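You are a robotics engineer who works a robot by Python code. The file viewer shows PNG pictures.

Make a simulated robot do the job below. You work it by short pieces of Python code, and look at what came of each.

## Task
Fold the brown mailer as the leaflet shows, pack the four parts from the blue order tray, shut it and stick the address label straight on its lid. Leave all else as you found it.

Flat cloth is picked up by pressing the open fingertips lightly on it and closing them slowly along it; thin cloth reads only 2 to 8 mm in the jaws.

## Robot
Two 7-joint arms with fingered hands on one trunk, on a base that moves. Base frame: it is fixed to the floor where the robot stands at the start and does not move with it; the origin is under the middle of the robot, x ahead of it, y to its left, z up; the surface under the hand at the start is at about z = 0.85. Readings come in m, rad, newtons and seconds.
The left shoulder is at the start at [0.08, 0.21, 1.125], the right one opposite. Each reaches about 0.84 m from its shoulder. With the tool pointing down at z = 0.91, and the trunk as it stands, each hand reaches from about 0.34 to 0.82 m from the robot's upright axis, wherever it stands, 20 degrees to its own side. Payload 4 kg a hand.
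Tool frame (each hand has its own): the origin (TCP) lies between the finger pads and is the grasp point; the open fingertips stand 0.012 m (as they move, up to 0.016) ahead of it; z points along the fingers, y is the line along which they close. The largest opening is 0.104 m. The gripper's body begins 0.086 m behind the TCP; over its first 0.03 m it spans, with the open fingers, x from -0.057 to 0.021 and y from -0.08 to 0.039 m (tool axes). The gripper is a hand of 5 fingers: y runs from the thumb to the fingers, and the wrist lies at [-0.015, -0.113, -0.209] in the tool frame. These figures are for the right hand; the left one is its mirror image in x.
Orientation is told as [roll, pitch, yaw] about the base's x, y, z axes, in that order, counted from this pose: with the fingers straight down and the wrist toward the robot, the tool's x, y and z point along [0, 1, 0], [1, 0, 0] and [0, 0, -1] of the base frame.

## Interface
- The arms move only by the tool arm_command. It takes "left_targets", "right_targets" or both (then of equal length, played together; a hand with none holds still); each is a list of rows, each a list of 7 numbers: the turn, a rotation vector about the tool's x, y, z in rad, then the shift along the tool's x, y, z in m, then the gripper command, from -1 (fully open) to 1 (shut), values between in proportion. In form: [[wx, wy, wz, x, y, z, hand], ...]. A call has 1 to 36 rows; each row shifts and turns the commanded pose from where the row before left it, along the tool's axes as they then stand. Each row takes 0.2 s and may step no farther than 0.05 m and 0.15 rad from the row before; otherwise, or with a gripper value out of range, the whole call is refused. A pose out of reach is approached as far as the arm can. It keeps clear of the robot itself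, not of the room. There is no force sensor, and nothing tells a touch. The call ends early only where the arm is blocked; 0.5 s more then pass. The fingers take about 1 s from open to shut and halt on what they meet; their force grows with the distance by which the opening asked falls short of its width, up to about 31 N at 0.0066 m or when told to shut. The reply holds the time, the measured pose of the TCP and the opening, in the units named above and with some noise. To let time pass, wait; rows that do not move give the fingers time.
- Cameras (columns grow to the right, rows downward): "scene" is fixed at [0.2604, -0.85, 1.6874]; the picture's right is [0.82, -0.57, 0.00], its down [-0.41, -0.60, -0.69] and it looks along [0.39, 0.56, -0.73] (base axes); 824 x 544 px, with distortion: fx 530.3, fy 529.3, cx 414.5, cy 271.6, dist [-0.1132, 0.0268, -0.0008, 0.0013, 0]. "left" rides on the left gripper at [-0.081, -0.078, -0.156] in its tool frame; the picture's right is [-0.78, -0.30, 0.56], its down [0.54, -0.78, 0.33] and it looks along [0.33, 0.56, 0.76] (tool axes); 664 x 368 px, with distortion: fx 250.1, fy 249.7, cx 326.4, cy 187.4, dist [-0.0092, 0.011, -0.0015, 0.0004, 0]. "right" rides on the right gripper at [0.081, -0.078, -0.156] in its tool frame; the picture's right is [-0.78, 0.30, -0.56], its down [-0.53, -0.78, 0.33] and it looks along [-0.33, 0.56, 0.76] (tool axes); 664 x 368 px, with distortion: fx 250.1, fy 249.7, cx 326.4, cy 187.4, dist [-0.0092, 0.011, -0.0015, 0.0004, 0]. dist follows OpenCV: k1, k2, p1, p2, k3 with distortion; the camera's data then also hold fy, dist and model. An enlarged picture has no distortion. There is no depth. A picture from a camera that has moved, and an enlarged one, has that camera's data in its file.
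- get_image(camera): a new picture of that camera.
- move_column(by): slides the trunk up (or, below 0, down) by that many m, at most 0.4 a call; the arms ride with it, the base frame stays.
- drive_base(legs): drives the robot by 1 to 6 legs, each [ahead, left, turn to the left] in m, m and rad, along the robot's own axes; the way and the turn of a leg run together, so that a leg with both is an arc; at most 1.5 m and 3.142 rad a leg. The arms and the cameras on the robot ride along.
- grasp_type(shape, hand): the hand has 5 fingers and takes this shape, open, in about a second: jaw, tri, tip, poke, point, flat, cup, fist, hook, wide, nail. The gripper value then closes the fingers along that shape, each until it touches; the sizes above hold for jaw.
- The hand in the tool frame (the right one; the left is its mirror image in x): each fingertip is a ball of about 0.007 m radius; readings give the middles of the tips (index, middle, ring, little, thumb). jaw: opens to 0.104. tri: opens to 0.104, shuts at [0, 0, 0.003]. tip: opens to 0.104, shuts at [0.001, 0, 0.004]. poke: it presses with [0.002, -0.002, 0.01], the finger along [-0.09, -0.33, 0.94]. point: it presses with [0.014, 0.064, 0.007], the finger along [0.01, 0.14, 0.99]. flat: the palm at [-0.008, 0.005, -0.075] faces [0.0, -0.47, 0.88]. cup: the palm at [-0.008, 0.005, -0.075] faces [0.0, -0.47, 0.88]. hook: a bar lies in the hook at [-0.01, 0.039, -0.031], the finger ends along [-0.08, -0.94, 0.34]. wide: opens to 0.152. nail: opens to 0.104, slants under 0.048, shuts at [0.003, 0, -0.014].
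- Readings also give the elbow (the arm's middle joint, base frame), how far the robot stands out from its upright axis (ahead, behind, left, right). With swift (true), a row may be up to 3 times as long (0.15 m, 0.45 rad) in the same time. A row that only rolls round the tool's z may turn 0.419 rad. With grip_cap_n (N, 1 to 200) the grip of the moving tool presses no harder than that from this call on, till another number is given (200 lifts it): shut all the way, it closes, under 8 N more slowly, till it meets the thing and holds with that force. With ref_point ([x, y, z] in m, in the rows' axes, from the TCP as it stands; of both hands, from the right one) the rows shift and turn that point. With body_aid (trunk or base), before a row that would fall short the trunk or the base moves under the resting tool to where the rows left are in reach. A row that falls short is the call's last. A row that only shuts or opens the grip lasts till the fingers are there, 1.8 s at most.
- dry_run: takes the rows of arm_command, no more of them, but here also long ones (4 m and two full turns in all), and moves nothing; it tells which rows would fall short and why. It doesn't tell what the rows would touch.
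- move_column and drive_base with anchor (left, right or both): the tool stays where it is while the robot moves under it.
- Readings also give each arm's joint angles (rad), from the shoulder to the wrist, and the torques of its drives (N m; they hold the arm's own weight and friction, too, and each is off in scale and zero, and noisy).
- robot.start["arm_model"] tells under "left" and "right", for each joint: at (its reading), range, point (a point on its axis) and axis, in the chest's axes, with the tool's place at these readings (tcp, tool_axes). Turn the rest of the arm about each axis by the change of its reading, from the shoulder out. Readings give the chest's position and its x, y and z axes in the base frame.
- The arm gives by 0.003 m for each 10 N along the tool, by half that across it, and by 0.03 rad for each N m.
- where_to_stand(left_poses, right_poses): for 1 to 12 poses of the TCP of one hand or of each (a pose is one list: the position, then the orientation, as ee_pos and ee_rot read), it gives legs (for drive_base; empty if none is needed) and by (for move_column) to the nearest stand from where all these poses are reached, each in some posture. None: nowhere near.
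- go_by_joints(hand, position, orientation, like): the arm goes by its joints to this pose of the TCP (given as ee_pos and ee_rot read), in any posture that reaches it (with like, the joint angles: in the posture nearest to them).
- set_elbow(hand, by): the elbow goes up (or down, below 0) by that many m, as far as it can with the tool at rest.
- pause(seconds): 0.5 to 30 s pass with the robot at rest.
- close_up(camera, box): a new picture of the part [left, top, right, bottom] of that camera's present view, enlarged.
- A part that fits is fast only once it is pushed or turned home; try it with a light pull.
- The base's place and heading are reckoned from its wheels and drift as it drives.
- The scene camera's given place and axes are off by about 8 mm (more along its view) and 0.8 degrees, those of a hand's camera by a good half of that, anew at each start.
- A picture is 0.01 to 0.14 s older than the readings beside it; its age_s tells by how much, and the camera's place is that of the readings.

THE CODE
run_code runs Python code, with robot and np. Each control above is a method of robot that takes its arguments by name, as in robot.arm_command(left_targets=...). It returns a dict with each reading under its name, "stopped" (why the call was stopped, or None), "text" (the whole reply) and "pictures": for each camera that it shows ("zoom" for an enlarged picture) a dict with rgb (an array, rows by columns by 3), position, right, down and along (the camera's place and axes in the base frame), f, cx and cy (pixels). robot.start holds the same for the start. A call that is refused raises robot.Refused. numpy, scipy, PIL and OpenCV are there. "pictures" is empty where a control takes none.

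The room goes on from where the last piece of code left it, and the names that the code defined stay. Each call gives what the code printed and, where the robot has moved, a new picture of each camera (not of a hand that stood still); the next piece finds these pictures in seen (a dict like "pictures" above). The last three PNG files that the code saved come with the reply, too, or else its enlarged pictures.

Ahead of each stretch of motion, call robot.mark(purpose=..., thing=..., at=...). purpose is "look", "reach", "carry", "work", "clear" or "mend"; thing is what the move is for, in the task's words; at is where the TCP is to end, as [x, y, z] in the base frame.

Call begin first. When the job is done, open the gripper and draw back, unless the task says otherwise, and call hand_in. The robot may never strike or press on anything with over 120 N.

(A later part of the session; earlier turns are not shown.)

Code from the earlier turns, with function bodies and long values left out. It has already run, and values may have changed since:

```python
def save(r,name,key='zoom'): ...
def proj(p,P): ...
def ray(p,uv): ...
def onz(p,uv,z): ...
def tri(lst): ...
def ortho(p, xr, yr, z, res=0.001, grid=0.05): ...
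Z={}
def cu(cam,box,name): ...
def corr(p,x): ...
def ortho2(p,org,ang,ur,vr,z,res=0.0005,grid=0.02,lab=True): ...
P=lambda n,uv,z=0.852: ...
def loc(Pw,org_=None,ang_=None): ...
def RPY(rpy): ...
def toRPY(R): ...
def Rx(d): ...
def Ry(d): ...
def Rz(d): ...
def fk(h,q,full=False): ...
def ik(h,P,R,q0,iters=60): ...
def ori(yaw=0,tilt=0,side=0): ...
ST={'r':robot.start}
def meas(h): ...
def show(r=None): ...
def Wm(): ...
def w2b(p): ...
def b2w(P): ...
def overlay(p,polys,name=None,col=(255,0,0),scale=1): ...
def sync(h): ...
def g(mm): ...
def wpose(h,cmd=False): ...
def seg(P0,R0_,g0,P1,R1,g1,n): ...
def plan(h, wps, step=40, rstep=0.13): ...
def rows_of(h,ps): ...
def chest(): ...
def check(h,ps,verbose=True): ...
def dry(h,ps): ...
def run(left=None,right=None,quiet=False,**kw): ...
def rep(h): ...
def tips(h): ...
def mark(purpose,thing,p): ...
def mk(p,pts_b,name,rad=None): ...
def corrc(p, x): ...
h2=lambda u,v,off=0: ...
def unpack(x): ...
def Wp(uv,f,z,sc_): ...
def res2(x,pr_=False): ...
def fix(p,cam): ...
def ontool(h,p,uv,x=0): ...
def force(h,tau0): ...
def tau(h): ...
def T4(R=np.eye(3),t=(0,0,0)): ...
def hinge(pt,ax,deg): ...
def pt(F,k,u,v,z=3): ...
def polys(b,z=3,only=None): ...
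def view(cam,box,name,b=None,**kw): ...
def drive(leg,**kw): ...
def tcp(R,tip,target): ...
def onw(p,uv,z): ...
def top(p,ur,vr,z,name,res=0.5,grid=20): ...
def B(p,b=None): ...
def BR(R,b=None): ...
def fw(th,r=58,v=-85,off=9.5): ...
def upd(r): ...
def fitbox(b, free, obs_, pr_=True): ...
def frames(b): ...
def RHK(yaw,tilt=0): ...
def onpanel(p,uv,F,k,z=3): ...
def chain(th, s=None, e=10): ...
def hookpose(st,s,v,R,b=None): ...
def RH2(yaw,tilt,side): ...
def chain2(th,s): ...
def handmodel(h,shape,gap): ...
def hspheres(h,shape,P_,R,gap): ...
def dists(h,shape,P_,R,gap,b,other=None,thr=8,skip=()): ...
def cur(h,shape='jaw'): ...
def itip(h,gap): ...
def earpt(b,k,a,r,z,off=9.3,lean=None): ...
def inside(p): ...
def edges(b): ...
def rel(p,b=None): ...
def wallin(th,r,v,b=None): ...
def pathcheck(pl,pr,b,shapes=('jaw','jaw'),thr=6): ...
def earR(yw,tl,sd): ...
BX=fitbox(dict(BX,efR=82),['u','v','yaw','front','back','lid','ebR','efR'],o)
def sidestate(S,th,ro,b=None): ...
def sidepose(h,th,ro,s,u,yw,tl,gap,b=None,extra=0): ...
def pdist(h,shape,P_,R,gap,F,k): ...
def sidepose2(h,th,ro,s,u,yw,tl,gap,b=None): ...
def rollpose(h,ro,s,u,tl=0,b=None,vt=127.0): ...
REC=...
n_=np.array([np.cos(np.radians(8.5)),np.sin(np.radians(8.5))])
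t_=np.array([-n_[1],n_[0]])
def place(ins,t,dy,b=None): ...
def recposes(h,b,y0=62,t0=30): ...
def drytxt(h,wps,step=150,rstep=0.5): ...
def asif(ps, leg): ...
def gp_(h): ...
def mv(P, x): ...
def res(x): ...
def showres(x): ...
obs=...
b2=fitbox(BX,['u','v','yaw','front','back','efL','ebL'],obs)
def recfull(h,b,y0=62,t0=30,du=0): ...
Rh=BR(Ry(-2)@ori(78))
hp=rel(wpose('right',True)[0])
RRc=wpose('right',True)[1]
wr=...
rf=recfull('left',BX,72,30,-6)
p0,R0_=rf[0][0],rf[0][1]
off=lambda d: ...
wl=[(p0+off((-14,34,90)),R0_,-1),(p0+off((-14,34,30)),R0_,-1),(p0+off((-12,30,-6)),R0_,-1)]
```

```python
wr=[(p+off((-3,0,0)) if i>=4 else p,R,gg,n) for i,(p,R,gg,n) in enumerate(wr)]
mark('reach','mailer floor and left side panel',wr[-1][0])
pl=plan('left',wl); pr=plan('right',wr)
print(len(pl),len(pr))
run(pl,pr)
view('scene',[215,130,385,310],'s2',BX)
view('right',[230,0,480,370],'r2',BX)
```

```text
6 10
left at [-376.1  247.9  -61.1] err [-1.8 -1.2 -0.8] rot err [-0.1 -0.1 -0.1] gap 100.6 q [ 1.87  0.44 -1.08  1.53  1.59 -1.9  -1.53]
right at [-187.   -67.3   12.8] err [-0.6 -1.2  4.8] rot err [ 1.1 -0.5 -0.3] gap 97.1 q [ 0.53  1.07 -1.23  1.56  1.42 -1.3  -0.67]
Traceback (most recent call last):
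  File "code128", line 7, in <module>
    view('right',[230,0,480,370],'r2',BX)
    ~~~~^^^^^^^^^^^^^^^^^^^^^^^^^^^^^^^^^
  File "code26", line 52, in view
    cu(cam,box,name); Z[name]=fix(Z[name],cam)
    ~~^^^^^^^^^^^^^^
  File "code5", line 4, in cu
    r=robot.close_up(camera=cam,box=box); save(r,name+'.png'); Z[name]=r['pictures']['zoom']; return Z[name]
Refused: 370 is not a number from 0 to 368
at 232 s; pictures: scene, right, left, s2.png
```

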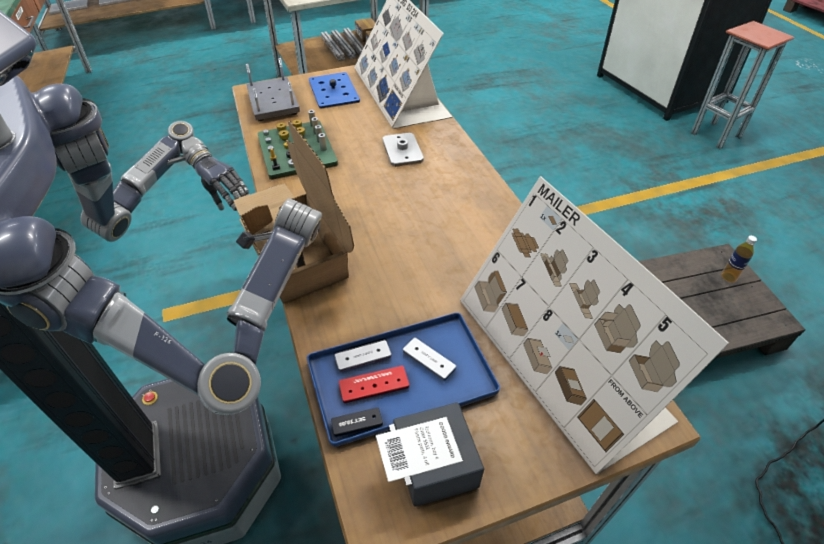

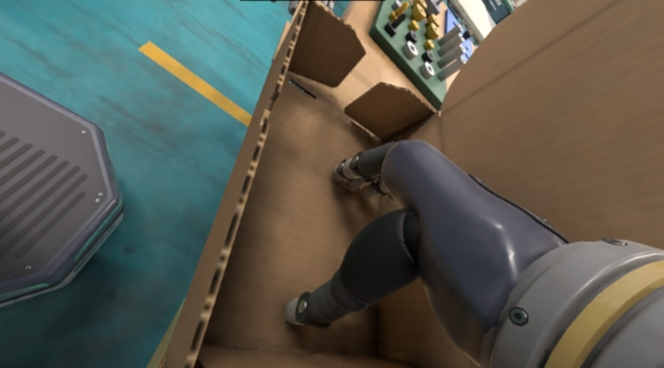

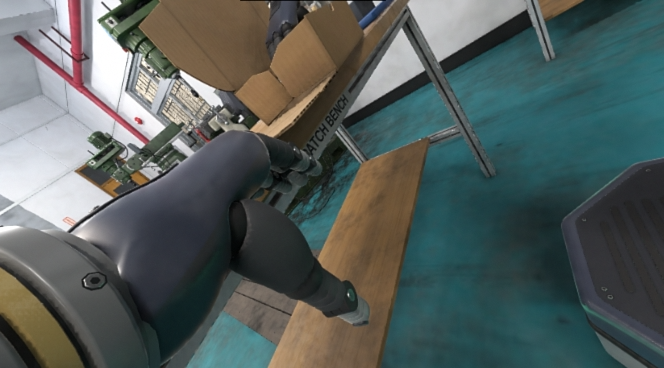

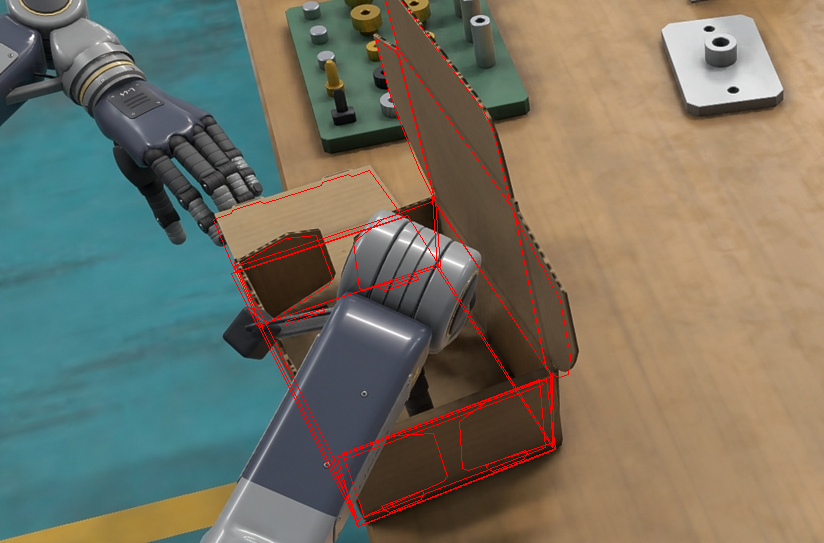

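```python
wl=[(p0+off((-5,14,-8)),R0_,-1,1),(p0+off((0,0,-5)),R0_,-1,1)]+[(p,R,g(gp),1) for p,R,gp,bb in rf[1:6]]
full=wl+[(p,R,g(gp),1) for p,R,gp,bb in rf[6:]]
t=drytxt('left',full,45,0.14); print(t)
if 'every row' in t:
    mark('work','mailer left side wall',wl[-1][0])
    run(plan('left',wl,step=45),plan('right',[(B((5,-25,7)),Rh,-1,1)]))
    bb=rf[5][3]
    view('scene',[215,130,385,310],'s2',bb)
    view('right',[230,0,480,200],'r2',bb)
```

```text
left dry: every row is in reach
left at [-317.2  146.2   97.8] err [-3.1 -2.1  0.7] rot err [-0.1 -0.1  0. ] gap 95.0 q [ 1.4   0.69 -0.9   1.95  1.74 -1.71 -0.83]
right at [-185.9  -68.2   14. ] err [ 0.6 -2.1  7. ] rot err [ 1.  -0.5 -0.1] gap 94.0 q [ 0.53  1.07 -1.23  1.56  1.42 -1.3  -0.67]
at 239 s; pictures: scene, left, s2.png, r2.png
```

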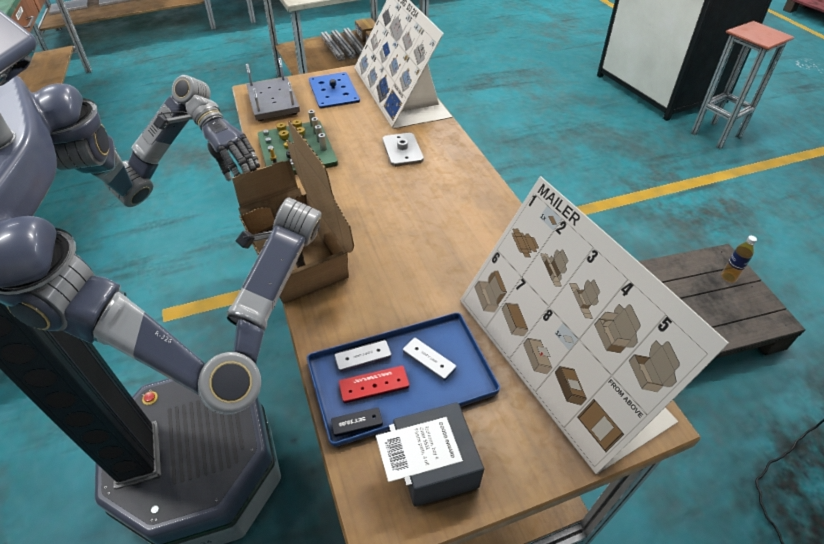

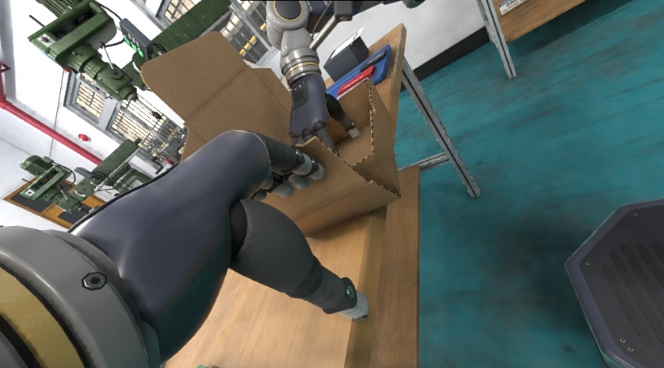

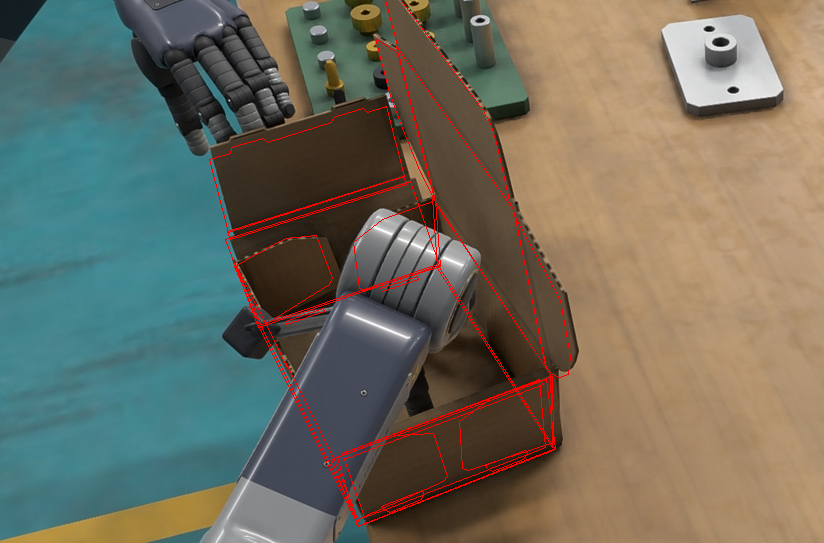

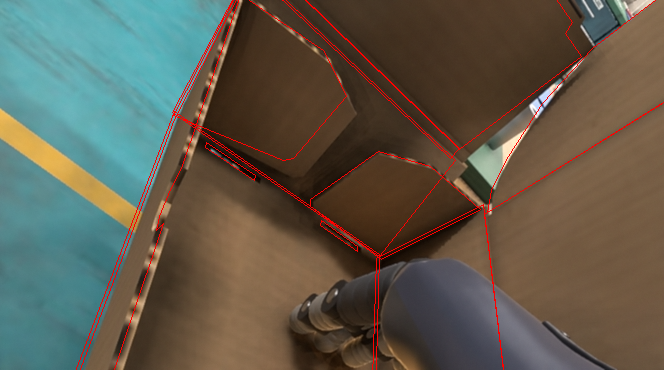

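```python
wl=[(p,R,g(gp),1) for p,R,gp,bb in rf[6:]]
mark('work','mailer left side wall',wl[-1][0])
run(plan('left',wl,step=45),None)
bb=rf[-1][3]
view('scene',[235,140,345,240],'s2',bb)
view('right',[230,0,480,200],'r2',bb)
rep('right')
```

```text
left at [-258.5   52.3   99.3] err [-2.6 -1.7  1.8] rot err [-0.1 -0.  -0.1] gap 54.2 q [ 0.92  0.98 -1.    1.88  1.59 -1.56 -0.59]
right at [-186.   -68.3   14. ] err [ 0.5 -2.1  7. ] rot err [ 0.9 -0.6 -0. ] gap 94.0 q [ 0.53  1.08 -1.23  1.56  1.42 -1.3  -0.67]
at 243 s; pictures: scene, left, s2.png, r2.png
```

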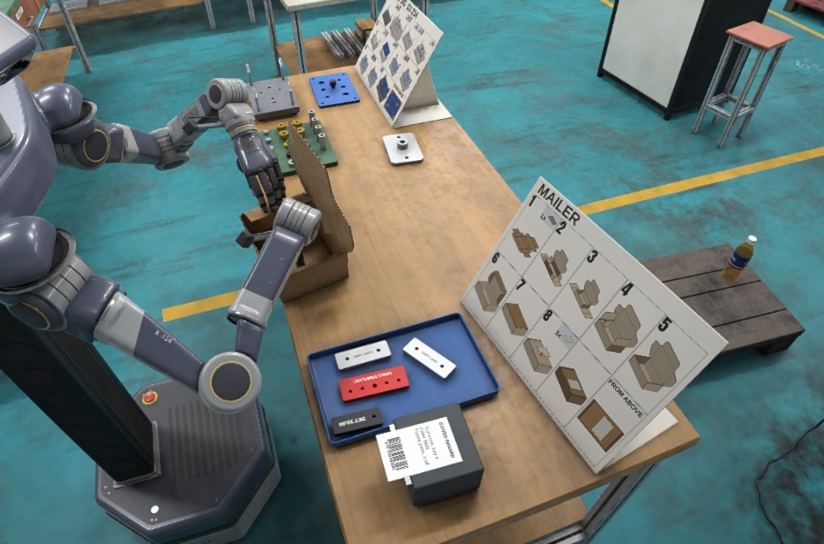

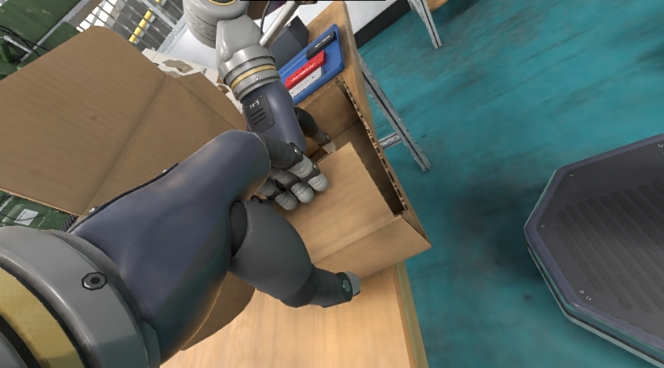

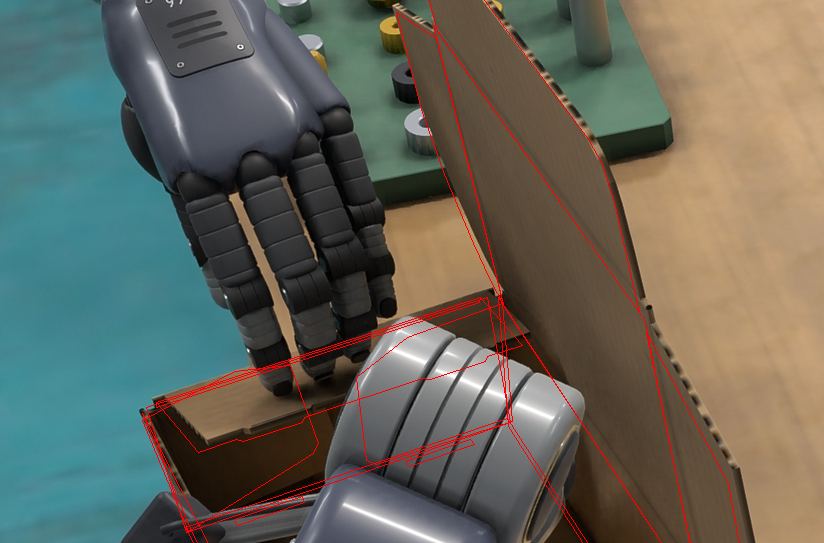

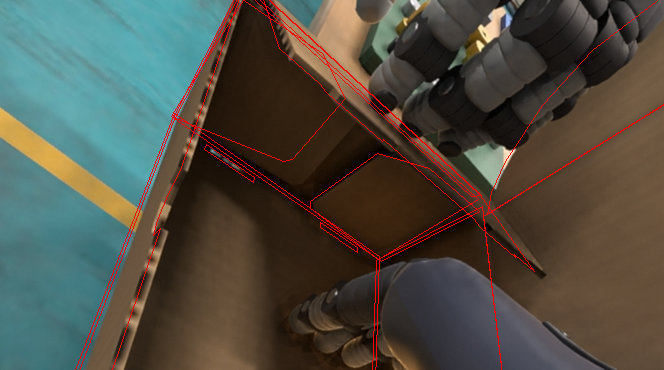

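```python
RP=[rollpose('left',ro,48,u,tl,b=BX,vt=vt) for ro,u,tl,vt in ((46,-25,6,136),(55,-22,3,131),(63,-20,0,130),(70,-20,0,130))]
for p,R,gp,bb in RP:
    print(np.round(rel(p),1),round(gp,1),dists('left','jaw',p,R,gp,bb,other=cur('right'),thr=12))
for ro in (45,50,55,60,65,70,75): print(ro,dists('right','jaw',*wpose('right'),104,sidestate('L',90,ro,BX),thr=12).get('iL'))
```

```text
[-19.   99.7  84.2] 58.7 {'efL': ('thumb_tip', 7), 'sL': ('thumb_tip', 11), 'rL': ('thumb_tip', 11), 'iL': ('middle_tip', 0)}
[-16.   96.7  70. ] 54.1 {'efL': ('thumb_tip', -5), 'sL': ('thumb_tip', 5), 'rL': ('thumb_tip', 6), 'iL': ('middle_tip', 0)}
[-14.   97.8  57.9] 49.4 {'efL': ('thumb_tip', -9), 'sL': ('thumb_tip', 4), 'rL': ('thumb', 8), 'iL': ('middle_tip', 0)}
[-14.  100.8  47. ] 43.3 {'efL': ('thumb_tip', -9), 'sL': ('thumb_tip', 4), 'iL': ('middle_tip', 0)}
45 None
50 ('middle', 9)
55 ('middle', 10)
60 None
65 None
70 None
75 None
at 243 s; pictures: none, as the robot has not moved
```

```python
BX.update(efL=90,ebL=90)
wl=[(p,R,g(gp),1) for p,R,gp,bb in RP]
mark('work','mailer left inner panel',wl[-1][0])
run(plan('left',wl),None)
bb=sidestate('L',90,70,BX)
for h in ('left','right'): print(h,[np.round(rel(t),1) for t in tips(h)])
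view('right',[230,0,480,200],'r2',bb)
view('left',[250,60,500,300],'l2',bb)
rep('right')
```

```text
left at [-244.1   45.8   48.5] err [-0.9 -1.9  1.5] rot err [-0.2 -0.4 -0.2] gap 46.0 q [ 0.84  1.   -1.13  1.81  1.45 -1.54 -0.61]
left [array([-21.5,  67.9,  44.5]), array([-4.2, 67.8, 44.5]), array([11.6, 71. , 48.1]), array([26.5, 68.1, 60.5]), array([-14.9, 126.6,  44.5])]
right [array([11.4, 32. , 12.2]), array([28.3, 28.2, 12. ]), array([44. , 25.4, 16.1]), array([57.9, 19.3, 36.6]), array([ -7.2, -82.2,  11.5])]
right at [-186.   -68.1   14. ] err [ 0.4 -1.9  7. ] rot err [ 1.  -0.5 -0.2] gap 94.0 q [ 0.53  1.08 -1.23  1.56  1.42 -1.3  -0.67]
at 247 s; pictures: scene, left, r2.png, l2.png
```

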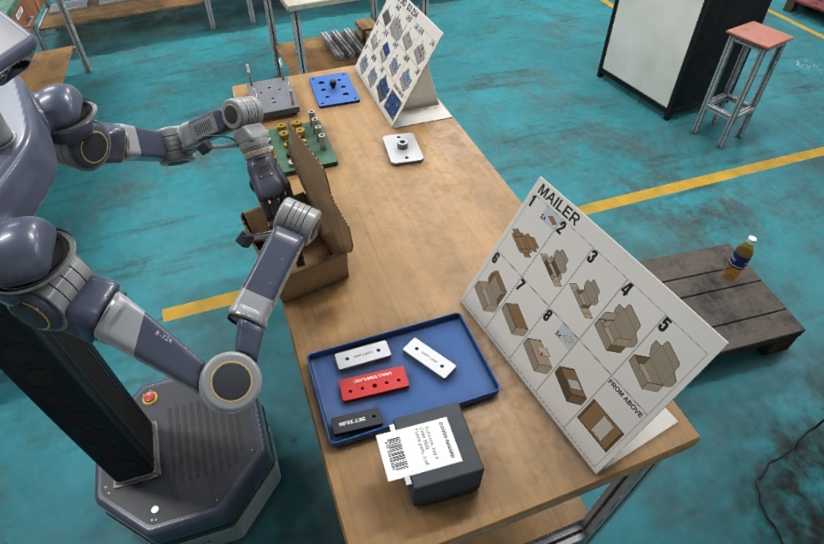

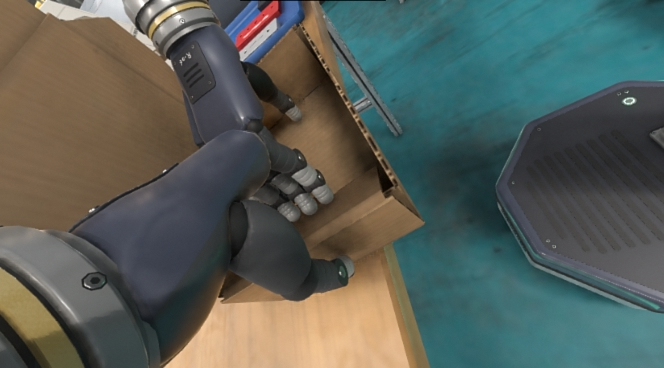

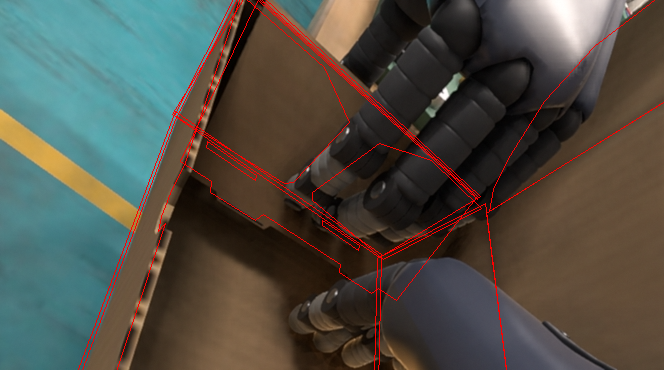

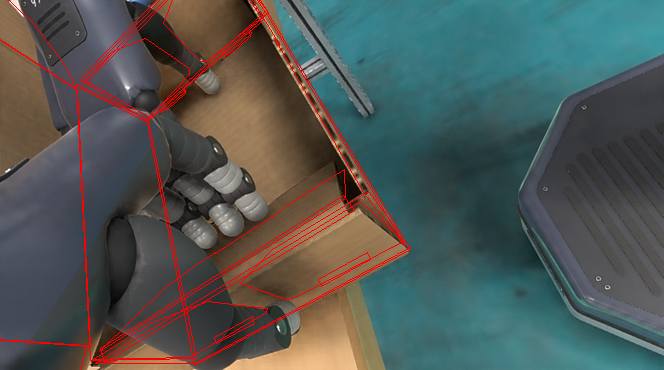

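```python
Rl=BR(ori(-90))
wl=[(B((-14,105.5,45.5)),Rl,g(34),1),(B((-14,110,44)),Rl,g(25),1),(B((-14,113.5,43)),Rl,g(17),1),(B((-14,115,43)),Rl,g(10),1),(B((-14,115,43)),Rl,1.0,2)]
mark('work','mailer left side wall tabs',wl[-1][0])
run(plan('left',wl),None)
for h in ('left','right'): print(h,[np.round(rel(t),1) for t in tips(h)])
view('right',[270,50,400,160],'r2')
view('left',[250,60,500,300],'l2',sidestate('L',90,90,BX))
rep('right')
```

```text
left at [-248.2   58.8   43.1] err [-0.5 -2.3  0.1] rot err [-0.3 -0.3 -0.2] gap 22.3 q [ 0.88  0.99 -1.13  1.81  1.45 -1.55 -0.64]
left [array([-21.6,  93.7,  38.7]), array([-4.4, 92.6, 38.8]), array([11.6, 93.4, 43.9]), array([26.4, 96.9, 55.3]), array([-15.9, 123.6,  41.6])]
right [array([11.3, 34.6, 13.7]), array([28.2, 30.8, 13.5]), array([43.9, 28. , 17.5]), array([57.8, 22. , 38. ]), array([ -8.7, -80. ,  12.6])]
right at [-186.9  -65.6   15.4] err [-0.5  0.5  8.4] rot err [ 1.1 -0.5 -0.1] gap 94.0 q [ 0.53  1.08 -1.23  1.56  1.42 -1.3  -0.67]
at 252 s; pictures: scene, left, r2.png, l2.png
```

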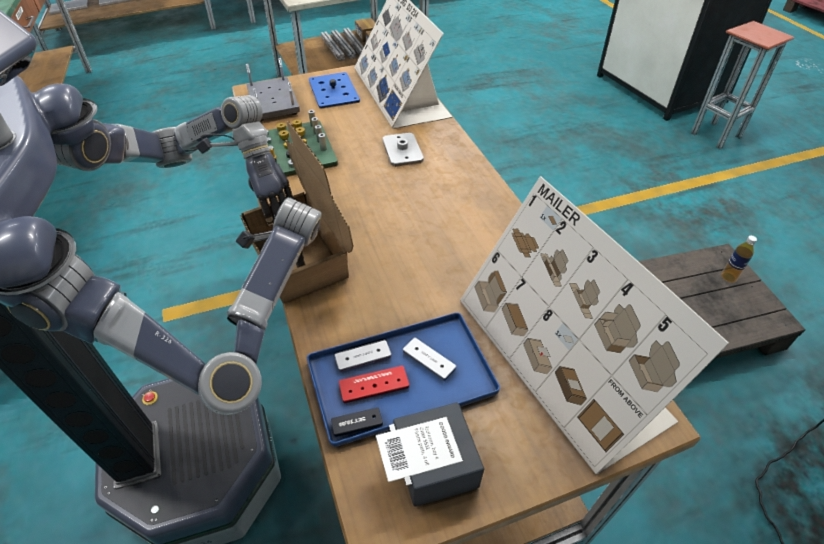

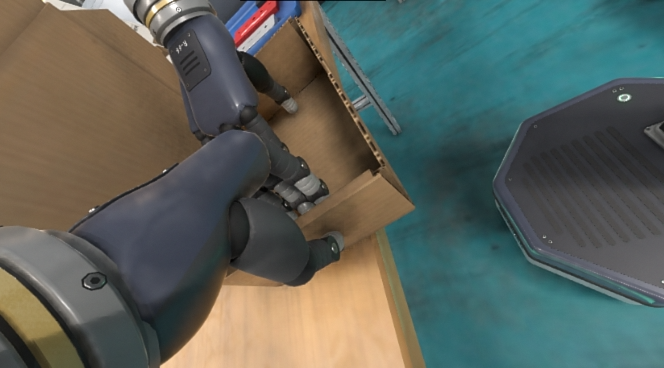

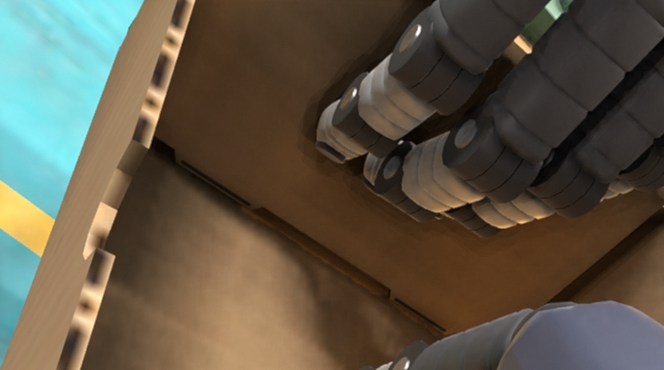

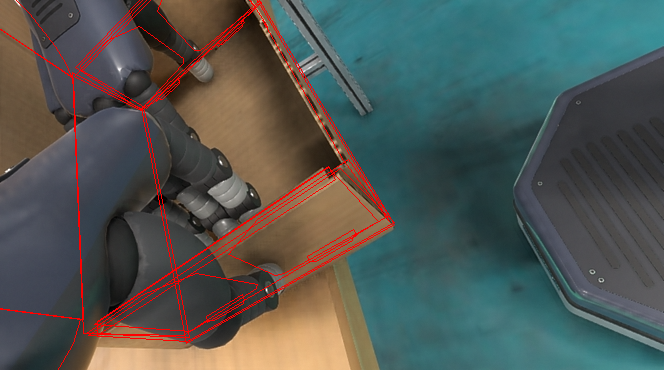

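```python
view('right',[280,85,365,155],'r3')
view('right',[280,85,365,155],'r4',sidestate('L',90,90,BX))
view('left',[340,140,440,230],'l3')
rep('left')
```

```text
left at [-248.2   58.8   43.1] err [-0.5 -2.3  0.1] rot err [-0.3 -0.3 -0.2] gap 22.3 q [ 0.88  0.99 -1.13  1.81  1.45 -1.55 -0.64]
at 256 s; pictures: r3.png, r4.png, l3.png
```

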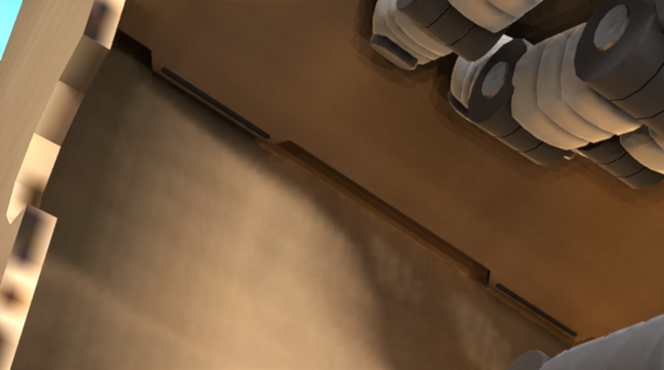

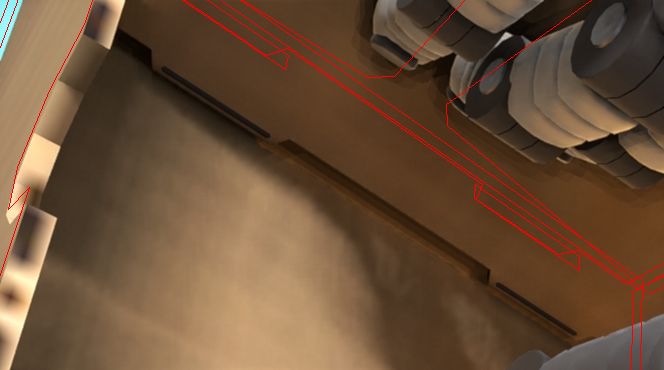

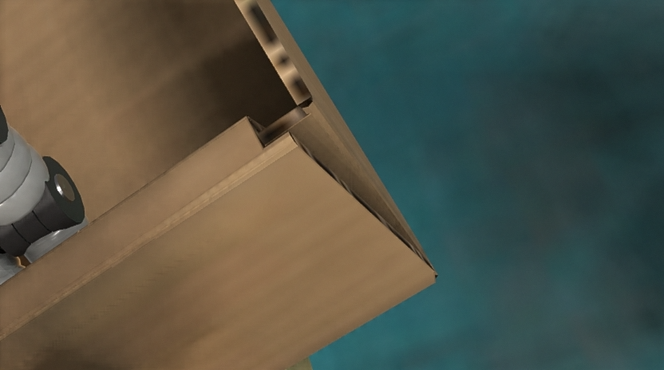

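```python
print(np.round(rel(onw(Z['r3'],(492,287),3)),1),np.round(rel(onw(Z['r3'],(270,142),3)),1))
wl=[(B((-14,109,42)),Rl,g(34),1),(B((-12,104,33)),Rl,g(38),1),(B((-11,103,25)),Rl,g(38),1),(B((-11,107,23.5)),Rl,g(29),1),(B((-11,111,23)),BR(ori(-90,2)),g(20),1),(B((-11,114.5,23)),BR(ori(-90,4)),g(11),1),(B((-11,115,23)),BR(ori(-90,5)),1.0,2)]
for p,R,gg,_ in wl: print(dists('left','jaw',p,R,max(11,(1-gg)*52),sidestate('L',90,80,BX),other=cur('right'),thr=8))
mark('work','mailer left side wall tabs',wl[-1][0])
run(plan('left',wl),None)
for h in ('left','right'): print(h,[np.round(rel(t),1) for t in tips(h)])
view('right',[280,70,380,155],'r3')
rep('right')
```

```text
[30.8 87.4  3. ] [-23.9  87.8   3. ]
{'sL': ('thumb_tip', 8), 'iL': ('middle_tip', 2)}
{'sL': ('thumb_tip', 5), 'iL': ('middle_tip', 6)}
{'efL': ('thumb_tip', 7), 'sL': ('thumb_tip', 4), 'iL': ('middle_tip', 4), 'other': ('ring', 'middle', 20)}
{'efL': ('thumb_tip', 7), 'sL': ('thumb_tip', 3), 'iL': ('middle_tip', -5)}
{'efL': ('thumb_tip', 6), 'sL': ('thumb_tip', 3), 'iL': ('ring_tip', -7)}
{'efL': ('index_tip', 2), 'ebL': ('ring_tip', 3), 'sL': ('thumb_tip', 2), 'rL': ('little', 8), 'iL': ('little', -9)}
{'efL': ('index_tip', 2), 'ebL': ('ring_tip', 3), 'sL': ('thumb_tip', 2), 'rL': ('little', 7), 'iL': ('index', -9)}
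left at [-244.7   58.7   23.6] err [ 0.2 -3.3  0.6] rot err [ 0.  -0.  -0.2] gap 22.1 q [ 0.94  0.89 -1.15  1.78  1.44 -1.51 -0.75]
left [array([-18.3,  92.3,  20.8]), array([-1.4, 92.1, 21.8]), array([16.3, 92.1, 25.1]), array([30.2, 94.7, 37.2]), array([-11.4, 122.6,  21.2])]
right [array([11.3, 34.9, 13.4]), array([28.2, 31.1, 13.2]), array([44. , 28.4, 17.2]), array([57.9, 22.3, 37.7]), array([ -7.8, -80.4,  13.7])]
right at [-186.9  -65.3   15.3] err [-0.5  0.8  8.3] rot err [ 0.9 -0.4 -0.1] gap 93.9 q [ 0.52  1.08 -1.23  1.56  1.42 -1.3  -0.66]
at 259 s; pictures: scene, left, r3.png
```

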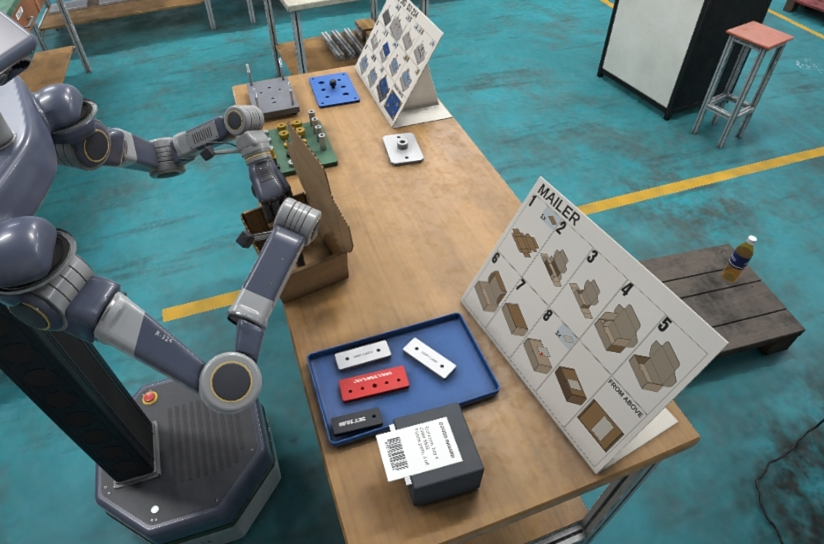

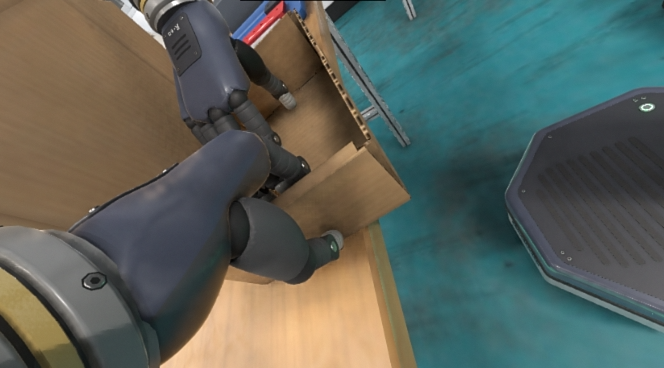

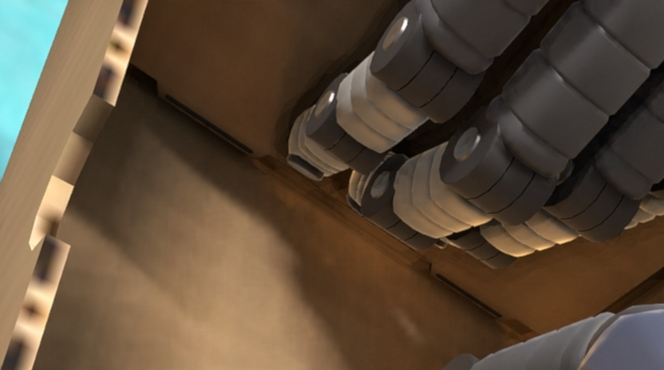

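```python
view('left',[325,120,425,215],'l3')
view('right',[300,0,440,140],'r4')
view('scene',[255,185,325,245],'s3')
print(np.round(rel(onw(Z['r3'],(432,279),3)),1),np.round(rel(onw(Z['r3'],(252,153),3)),1))
print(ST['r']['trunk travel left (down, up)'],ST['r']['chest position'])
```

```text
[30.4 94.5  3. ] [-24.5  96.6   3. ]
[-0.497, 0.343] [0.0791, 0.0865, 1.1227]
at 262 s; pictures: l3.png, r4.png, s3.png
```

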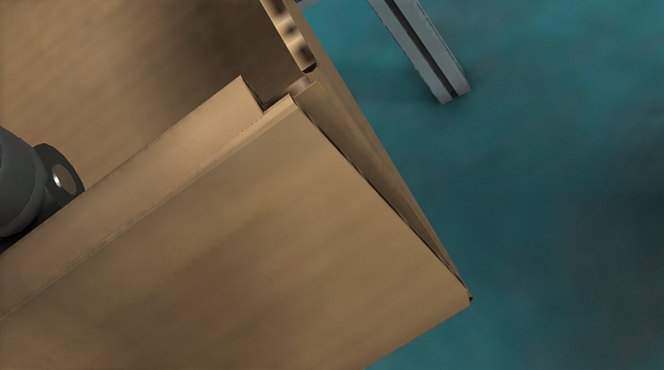

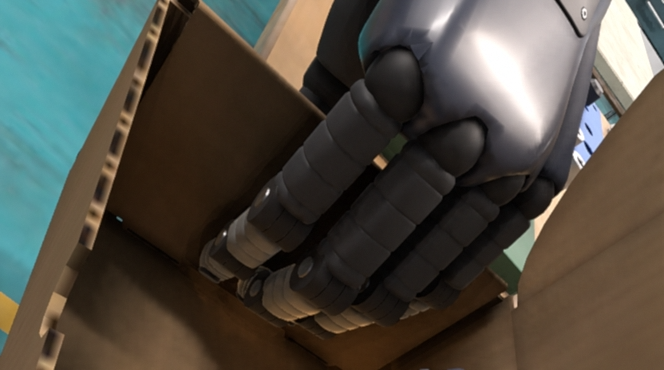

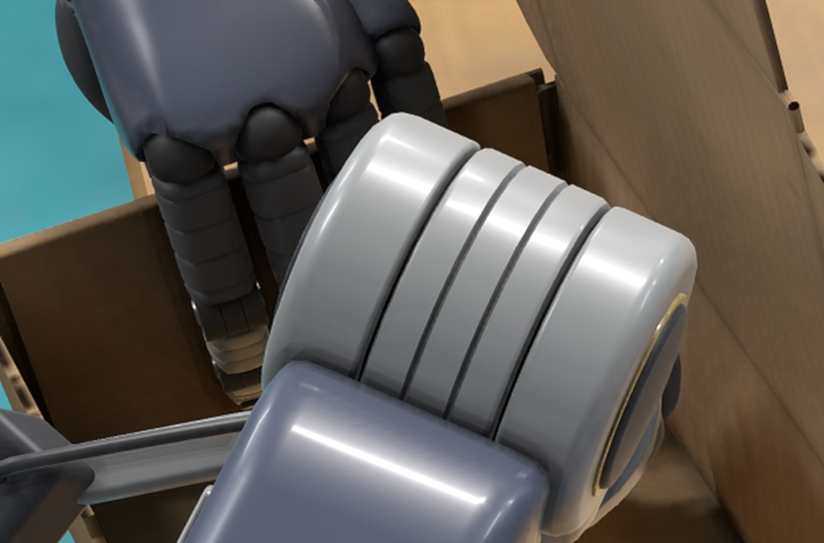

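```python
print(ST['r']['text'][:1500])
pc,Rc=wpose('left',True)
run(plan('left',[(pc,Rc,1.0,2)]),None,grip_cap_n=200)
print([np.round(rel(t),1) for t in tips('left')])
view('right',[280,70,380,155],'r3')
```

```text
time: 257.9
left_ee_pos: [0.5218, 0.0935, 0.8724]
left_ee_rot: [0.001, -0.087, -1.672]
left_finger_gap: 0.0221
left_shape: jaw
left_fingertips: [[-0.0063, 0.0192, 0.0045], [0.0106, 0.0194, 0.0035], [0.0283, 0.0196, 0.0002], [0.0422, 0.018, -0.012], [0.0004, -0.011, 0.0014]]
left_joint angles: [0.935, 0.887, -1.152, 1.785, 1.445, -1.511, -0.754]
left_joint torques: [1.75, 9.46, 6.29, 2.41, 0.36, -0.17, -0.01]
left_elbow: [0.3777, 0.4255, 0.9256]
right_ee_pos: [0.5252, -0.0433, 0.8641]
right_ee_rot: [-0.043, -0.022, 1.262]
right_finger_gap: 0.0939
right_shape: jaw
right_fingertips: [[0.0061, 0.059, 0.0029], [-0.0112, 0.0588, 0.0039], [-0.0273, 0.0595, 0.0006], [-0.0431, 0.057, -0.0193], [0.0005, -0.0578, 0.0003]]
right_joint angles: [0.525, 1.077, -1.232, 1.564, 1.419, -1.304, -0.665]
right_joint torques: [-0.73, 5.39, 0.5, 0.47, -0.79, -0.72, -0.15]
right_elbow: [0.2669, -0.3334, 0.9739]
left joints allow a turn about the tool's z of: [2.618, -1.745]
trunk travel left (down, up): [-0.497, 0.343]
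robot x, y, heading: [0.0797, 0.0881, -0.266]
stands out: [0.526, 0.27, 0.479, 0.433]
chest position: [0.0791, 0.0865, 1.1227]
chest axes: [[0.9648, -0.2629, -0.0016], [0.2629, 0.9648, 0.0003], [0.0015, -0.0007, 1.0]]
left at [-245.3   61.7   23.3] err [-0.5 -0.4  0.3] rot err [ 0.1  0.1 -0.4] gap 9.0 q [ 0.94  0.89 -1.15  1.78  1.45 -1.52 -0.76]
[array([-12.8, 104.5,  21.2]), array([  0.6, 103.5,  21.3]), array([ 15.2, 103.6,  25. ]), array([ 30.2, 103.4,  36.5]), array([-11.2, 121.7,  20. ])]
at 266 s; pictures: scene, left, r3.png
```

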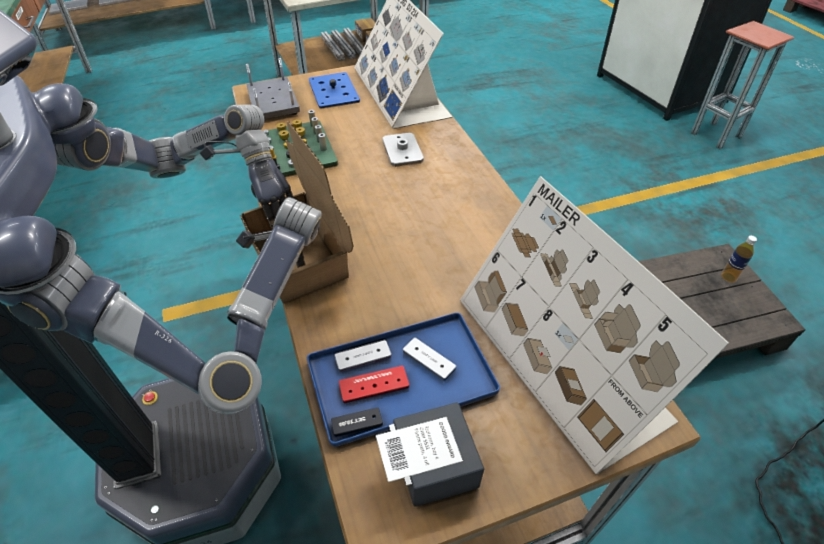

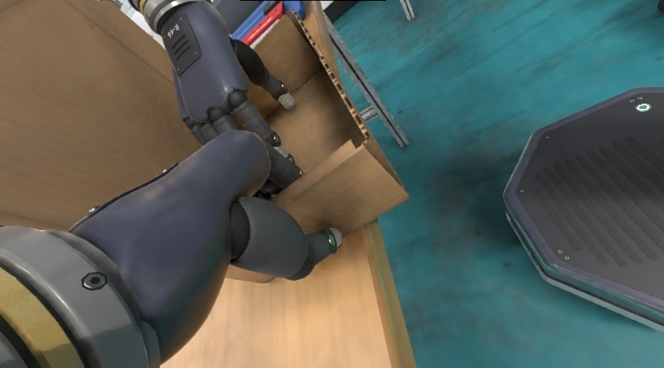

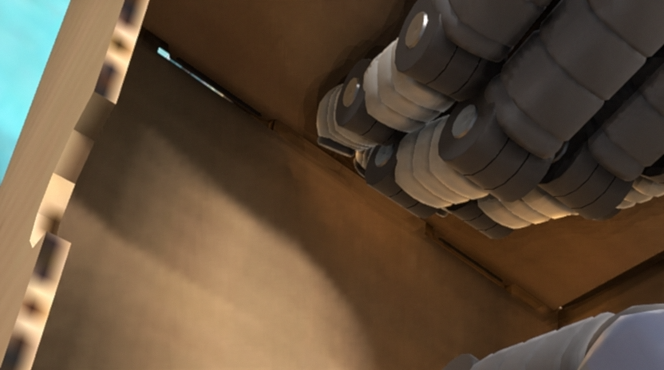

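```python
BX.update({'sL':90,'rL':100,'iL':80})
view('scene',[320,325,470,445],'tr_s')
view('left',[215,0,300,60],'tr_l')
view('scene',[365,395,495,510],'lb_s')
```

```text
at 270 s; pictures: tr_s.png, tr_l.png, lb_s.png
```

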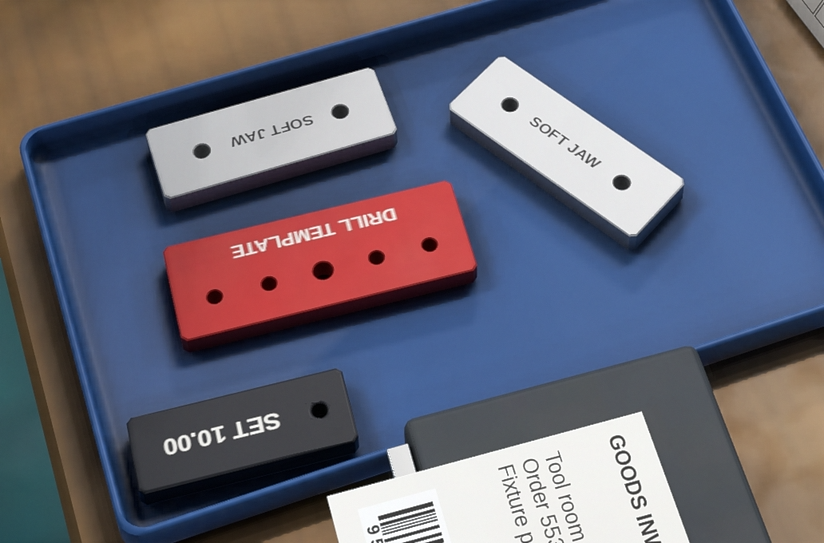

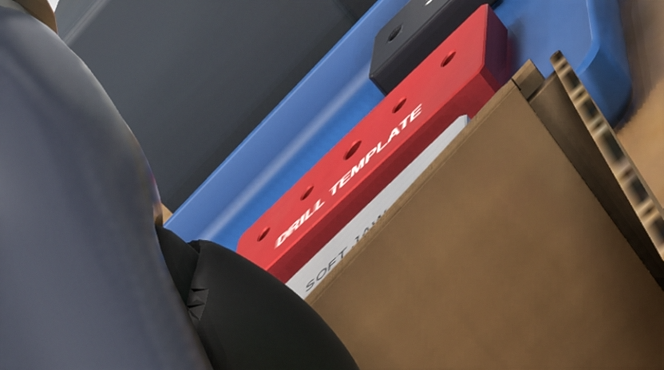

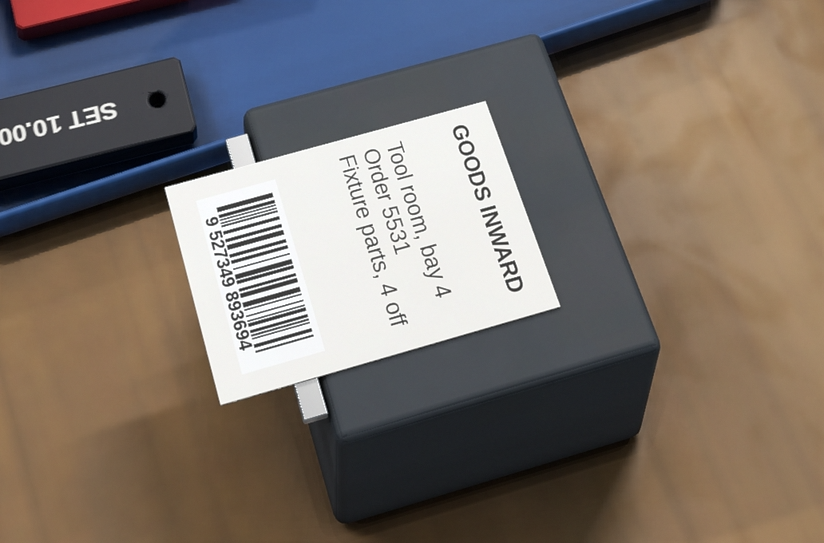

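```python
def T3(lst):
    A=np.zeros((3,3));bb=np.zeros(3);rs=[ray(p,uv) for p,uv in lst]
    for o,d in rs: M=np.eye(3)-np.outer(d,d);A+=M;bb+=M@o
    P=np.linalg.solve(A,bb)
    return b2w(P),max(np.linalg.norm((P-o)-d*((P-o)@d))*1000 for o,d in rs)
for a,b_ in (((214,297),(448,58)),((269,283),(399,105)),((323,270),(352,150)),((376,257),(307,193)),((429,244),(264,235)),((319,410),(395,33))):
    P,e=T3([(Z['tr_s'],a),(Z['tr_l'],b_)]); print(np.round(P,1),round(e,1))
def outline(p,pts,z):
    P=np.array([onw(p,q,z) for q in pts]); c=P.mean(0)
    a=(P[1]-P[0]+P[2]-P[3])/2; w=(P[3]-P[0]+P[2]-P[1])/2
    print('c',np.round(c,1),'len',round(np.linalg.norm(a),1),'wid',round(np.linalg.norm(w),1),'ang',round(np.degrees(np.arctan2(a[1],a[0])),1),'ins,t',round(inside(c),1),round(c[:2]@t_,1))
    return c,np.degrees(np.arctan2(a[1],a[0]))
PT={}
PT['j1']=outline(Z['tr_s'],[(144,130),(374,66),(398,132),(166,200)],18)
PT['j2']=outline(Z['tr_s'],[(501,54),(686,181),(632,240),(447,108)],18)
PT['red']=outline(Z['tr_s'],[(162,247),(452,178),(478,268),(184,343)],16)
PT['blk']=outline(Z['tr_s'],[(126,418),(340,367),(359,440),(142,495)],14)
for q in [(25,137),(125,535),(390,452),(700,352),(520,5)]:
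    P=onw(Z['tr_s'],q,18); print('rim',round(inside(P),1),round(P[:2]@t_,1))
```

```text
[-118.  -413.2   13.1] 1.9
[ -95.9 -411.3   13.1] 2.1
[ -73.9 -409.7   13.1] 2.2
[ -52. -408.   13.] 2.2
[ -30.  -406.2   12.8] 2.3
[ -84.4 -470.    12.9] 2.2
c [ -83.5 -341.6   18. ] len 100.2 wid 36.1 ang 8.1 ins,t 116.6 -325.5
c [  35.6 -371.7   18. ] len 99.4 wid 36.4 ang -51.5 ins,t 230.0 -372.9
c [ -72.1 -404.6   16. ] len 120.4 wid 44.4 ang 4.8 ins,t 118.6 -389.5
c [-112.1 -471.8   14. ] len 83.4 wid 32.2 ang 4.0 ins,t 69.1 -450.1
rim 18.8 -293.6
rim 17.0 -478.2
rim 118.6 -479.8
rim 245.1 -480.7
rim 237.4 -298.4
at 270 s; pictures: none, as the robot has not moved
```

```python
def it(P): return (round(float(inside(P)),1),round(float(P[:2]@t_),1),round(float(P[2]),1))
def IT(i,t,z): return np.r_[(i-249.7)*n_+t*t_,z]
base=[onw(Z['lb_s'],q,0) for q in [(340,524),(641,437)]]; print([it(P) for P in base])
for z in (66,70,74):
    print(z,'disp',[it(onw(Z['lb_s'],q,z))[:2] for q in [(243,110),(543,34),(660,346),(338,438)]],'label',[it(onw(Z['lb_s'],q,z))[:2] for q in [(165,186),(486,101),(560,307),(220,405)]])
PT['red']=outline(Z['tr_s'],[(162,247),(452,178),(478,268),(184,343)],13)
PT['blk']=outline(Z['tr_s'],[(126,418),(340,367),(359,440),(142,495)],13)
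wr=[(B((4,-26,40)),Rh,-1,1),(B((0,-32,85)),Rh,g(95),1),(B((-5,-60,115)),BR(ori(78)),g(85),1),(B((-10,-150,125)),BR(ori(78)),g(70)),(IT(116,-385,110),ori(95),g(60))]
for p,R,gg,*_ in wr: print(np.round(p),dists('right','jaw',p,R,(1-gg)*52,BX,other=cur('left'),thr=15))
print(drytxt('right',wr,45,0.14))
c=place(115,-45,0)
pL,RL=wpose('left',True); hp=rel(pL); hR=BR(np.eye(3)).T@RL; print(np.round(hp,1))
print(drytxt('left',[(B(hp,c),BR(hR,c),1.0)],45,0.14))
```

```text
[(113.4, -615.6, 0.0), (221.3, -623.6, 0.0)]
66 disp [(120.9, -493.5), (231.9, -501.7), (223.2, -619.4), (113.9, -611.7)] label [(86.8, -511.4), (202.6, -519.2), (197.5, -596.3), (81.7, -589.0)]
70 disp [(120.3, -495.6), (230.7, -503.7), (222.1, -620.8), (113.3, -613.1)] label [(86.4, -513.4), (201.6, -521.1), (196.6, -597.8), (81.3, -590.6)]
74 disp [(119.8, -497.6), (229.6, -505.7), (221.0, -622.2), (112.8, -614.5)] label [(86.0, -515.3), (200.6, -522.9), (195.6, -599.3), (81.0, -592.1)]
c [ -72.  -402.8   13. ] len 120.8 wid 44.6 ang 4.8 ins,t 118.9 -387.7
c [-112.1 -471.3   13. ] len 83.5 wid 32.3 ang 4.0 ins,t 69.2 -449.5
[-187.  -67.   40.] {'back': ('little_tip', 14), 'lid': ('little', 15)}
[-189.  -74.   85.] {}
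[-185. -103.  115.] {}
[-162. -190.  125.] {}
[ -75. -401.  110.] {}
right dry: every row is in reach
[-11. 115.  23.]
left dry: every row is in reach
at 272 s; pictures: scene
```

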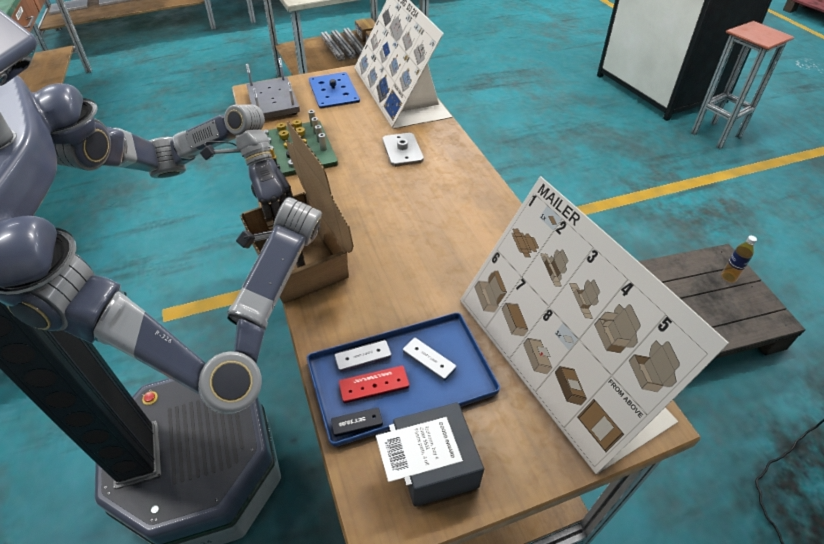

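```python
c=place(115,-45,2)
pr=plan('right',wr,step=45)
wps=[(pL,RL,1.0,4)]
for f in (0.12,0.32,0.55,0.77,0.93,1.0,1.0):
    bb=dict(BX,u=BX['u']+(c['u']-BX['u'])*f,v=BX['v']+(c['v']-BX['v'])*f,yaw=BX['yaw']+(c['yaw']-BX['yaw'])*f)
    wps.append((B(hp+[0,0,0.7],bb),BR(hR,bb),1.0,1))
pl=plan('left',wps); print(len(pl),len(pr))
mark('carry','mailer',wps[-1][0])
run(pl,pr)
BX.update({k:c[k] for k in ('u','v','yaw')})
view('scene',[260,140,400,310],'s2',BX)
view('right',[60,90,460,368],'tr_r')
```

```text
11 12
left at [-157.8   45.9   24.3] err [ 0.5 -0.8  0.6] rot err [0.1 0.  0.2] gap 7.3 q [ 0.63  1.06 -1.06  1.37  1.55 -1.48 -0.96]
right at [ -75.8 -401.8  109.6] err [-0.5 -1.2 -0.4] rot err [-0.2 -0.1 -0.1] gap 61.5 q [ 0.89  1.4  -0.96  0.89  1.71 -1.88 -1.43]
at 276 s; pictures: scene, right, left, s2.png, tr_r.png
```

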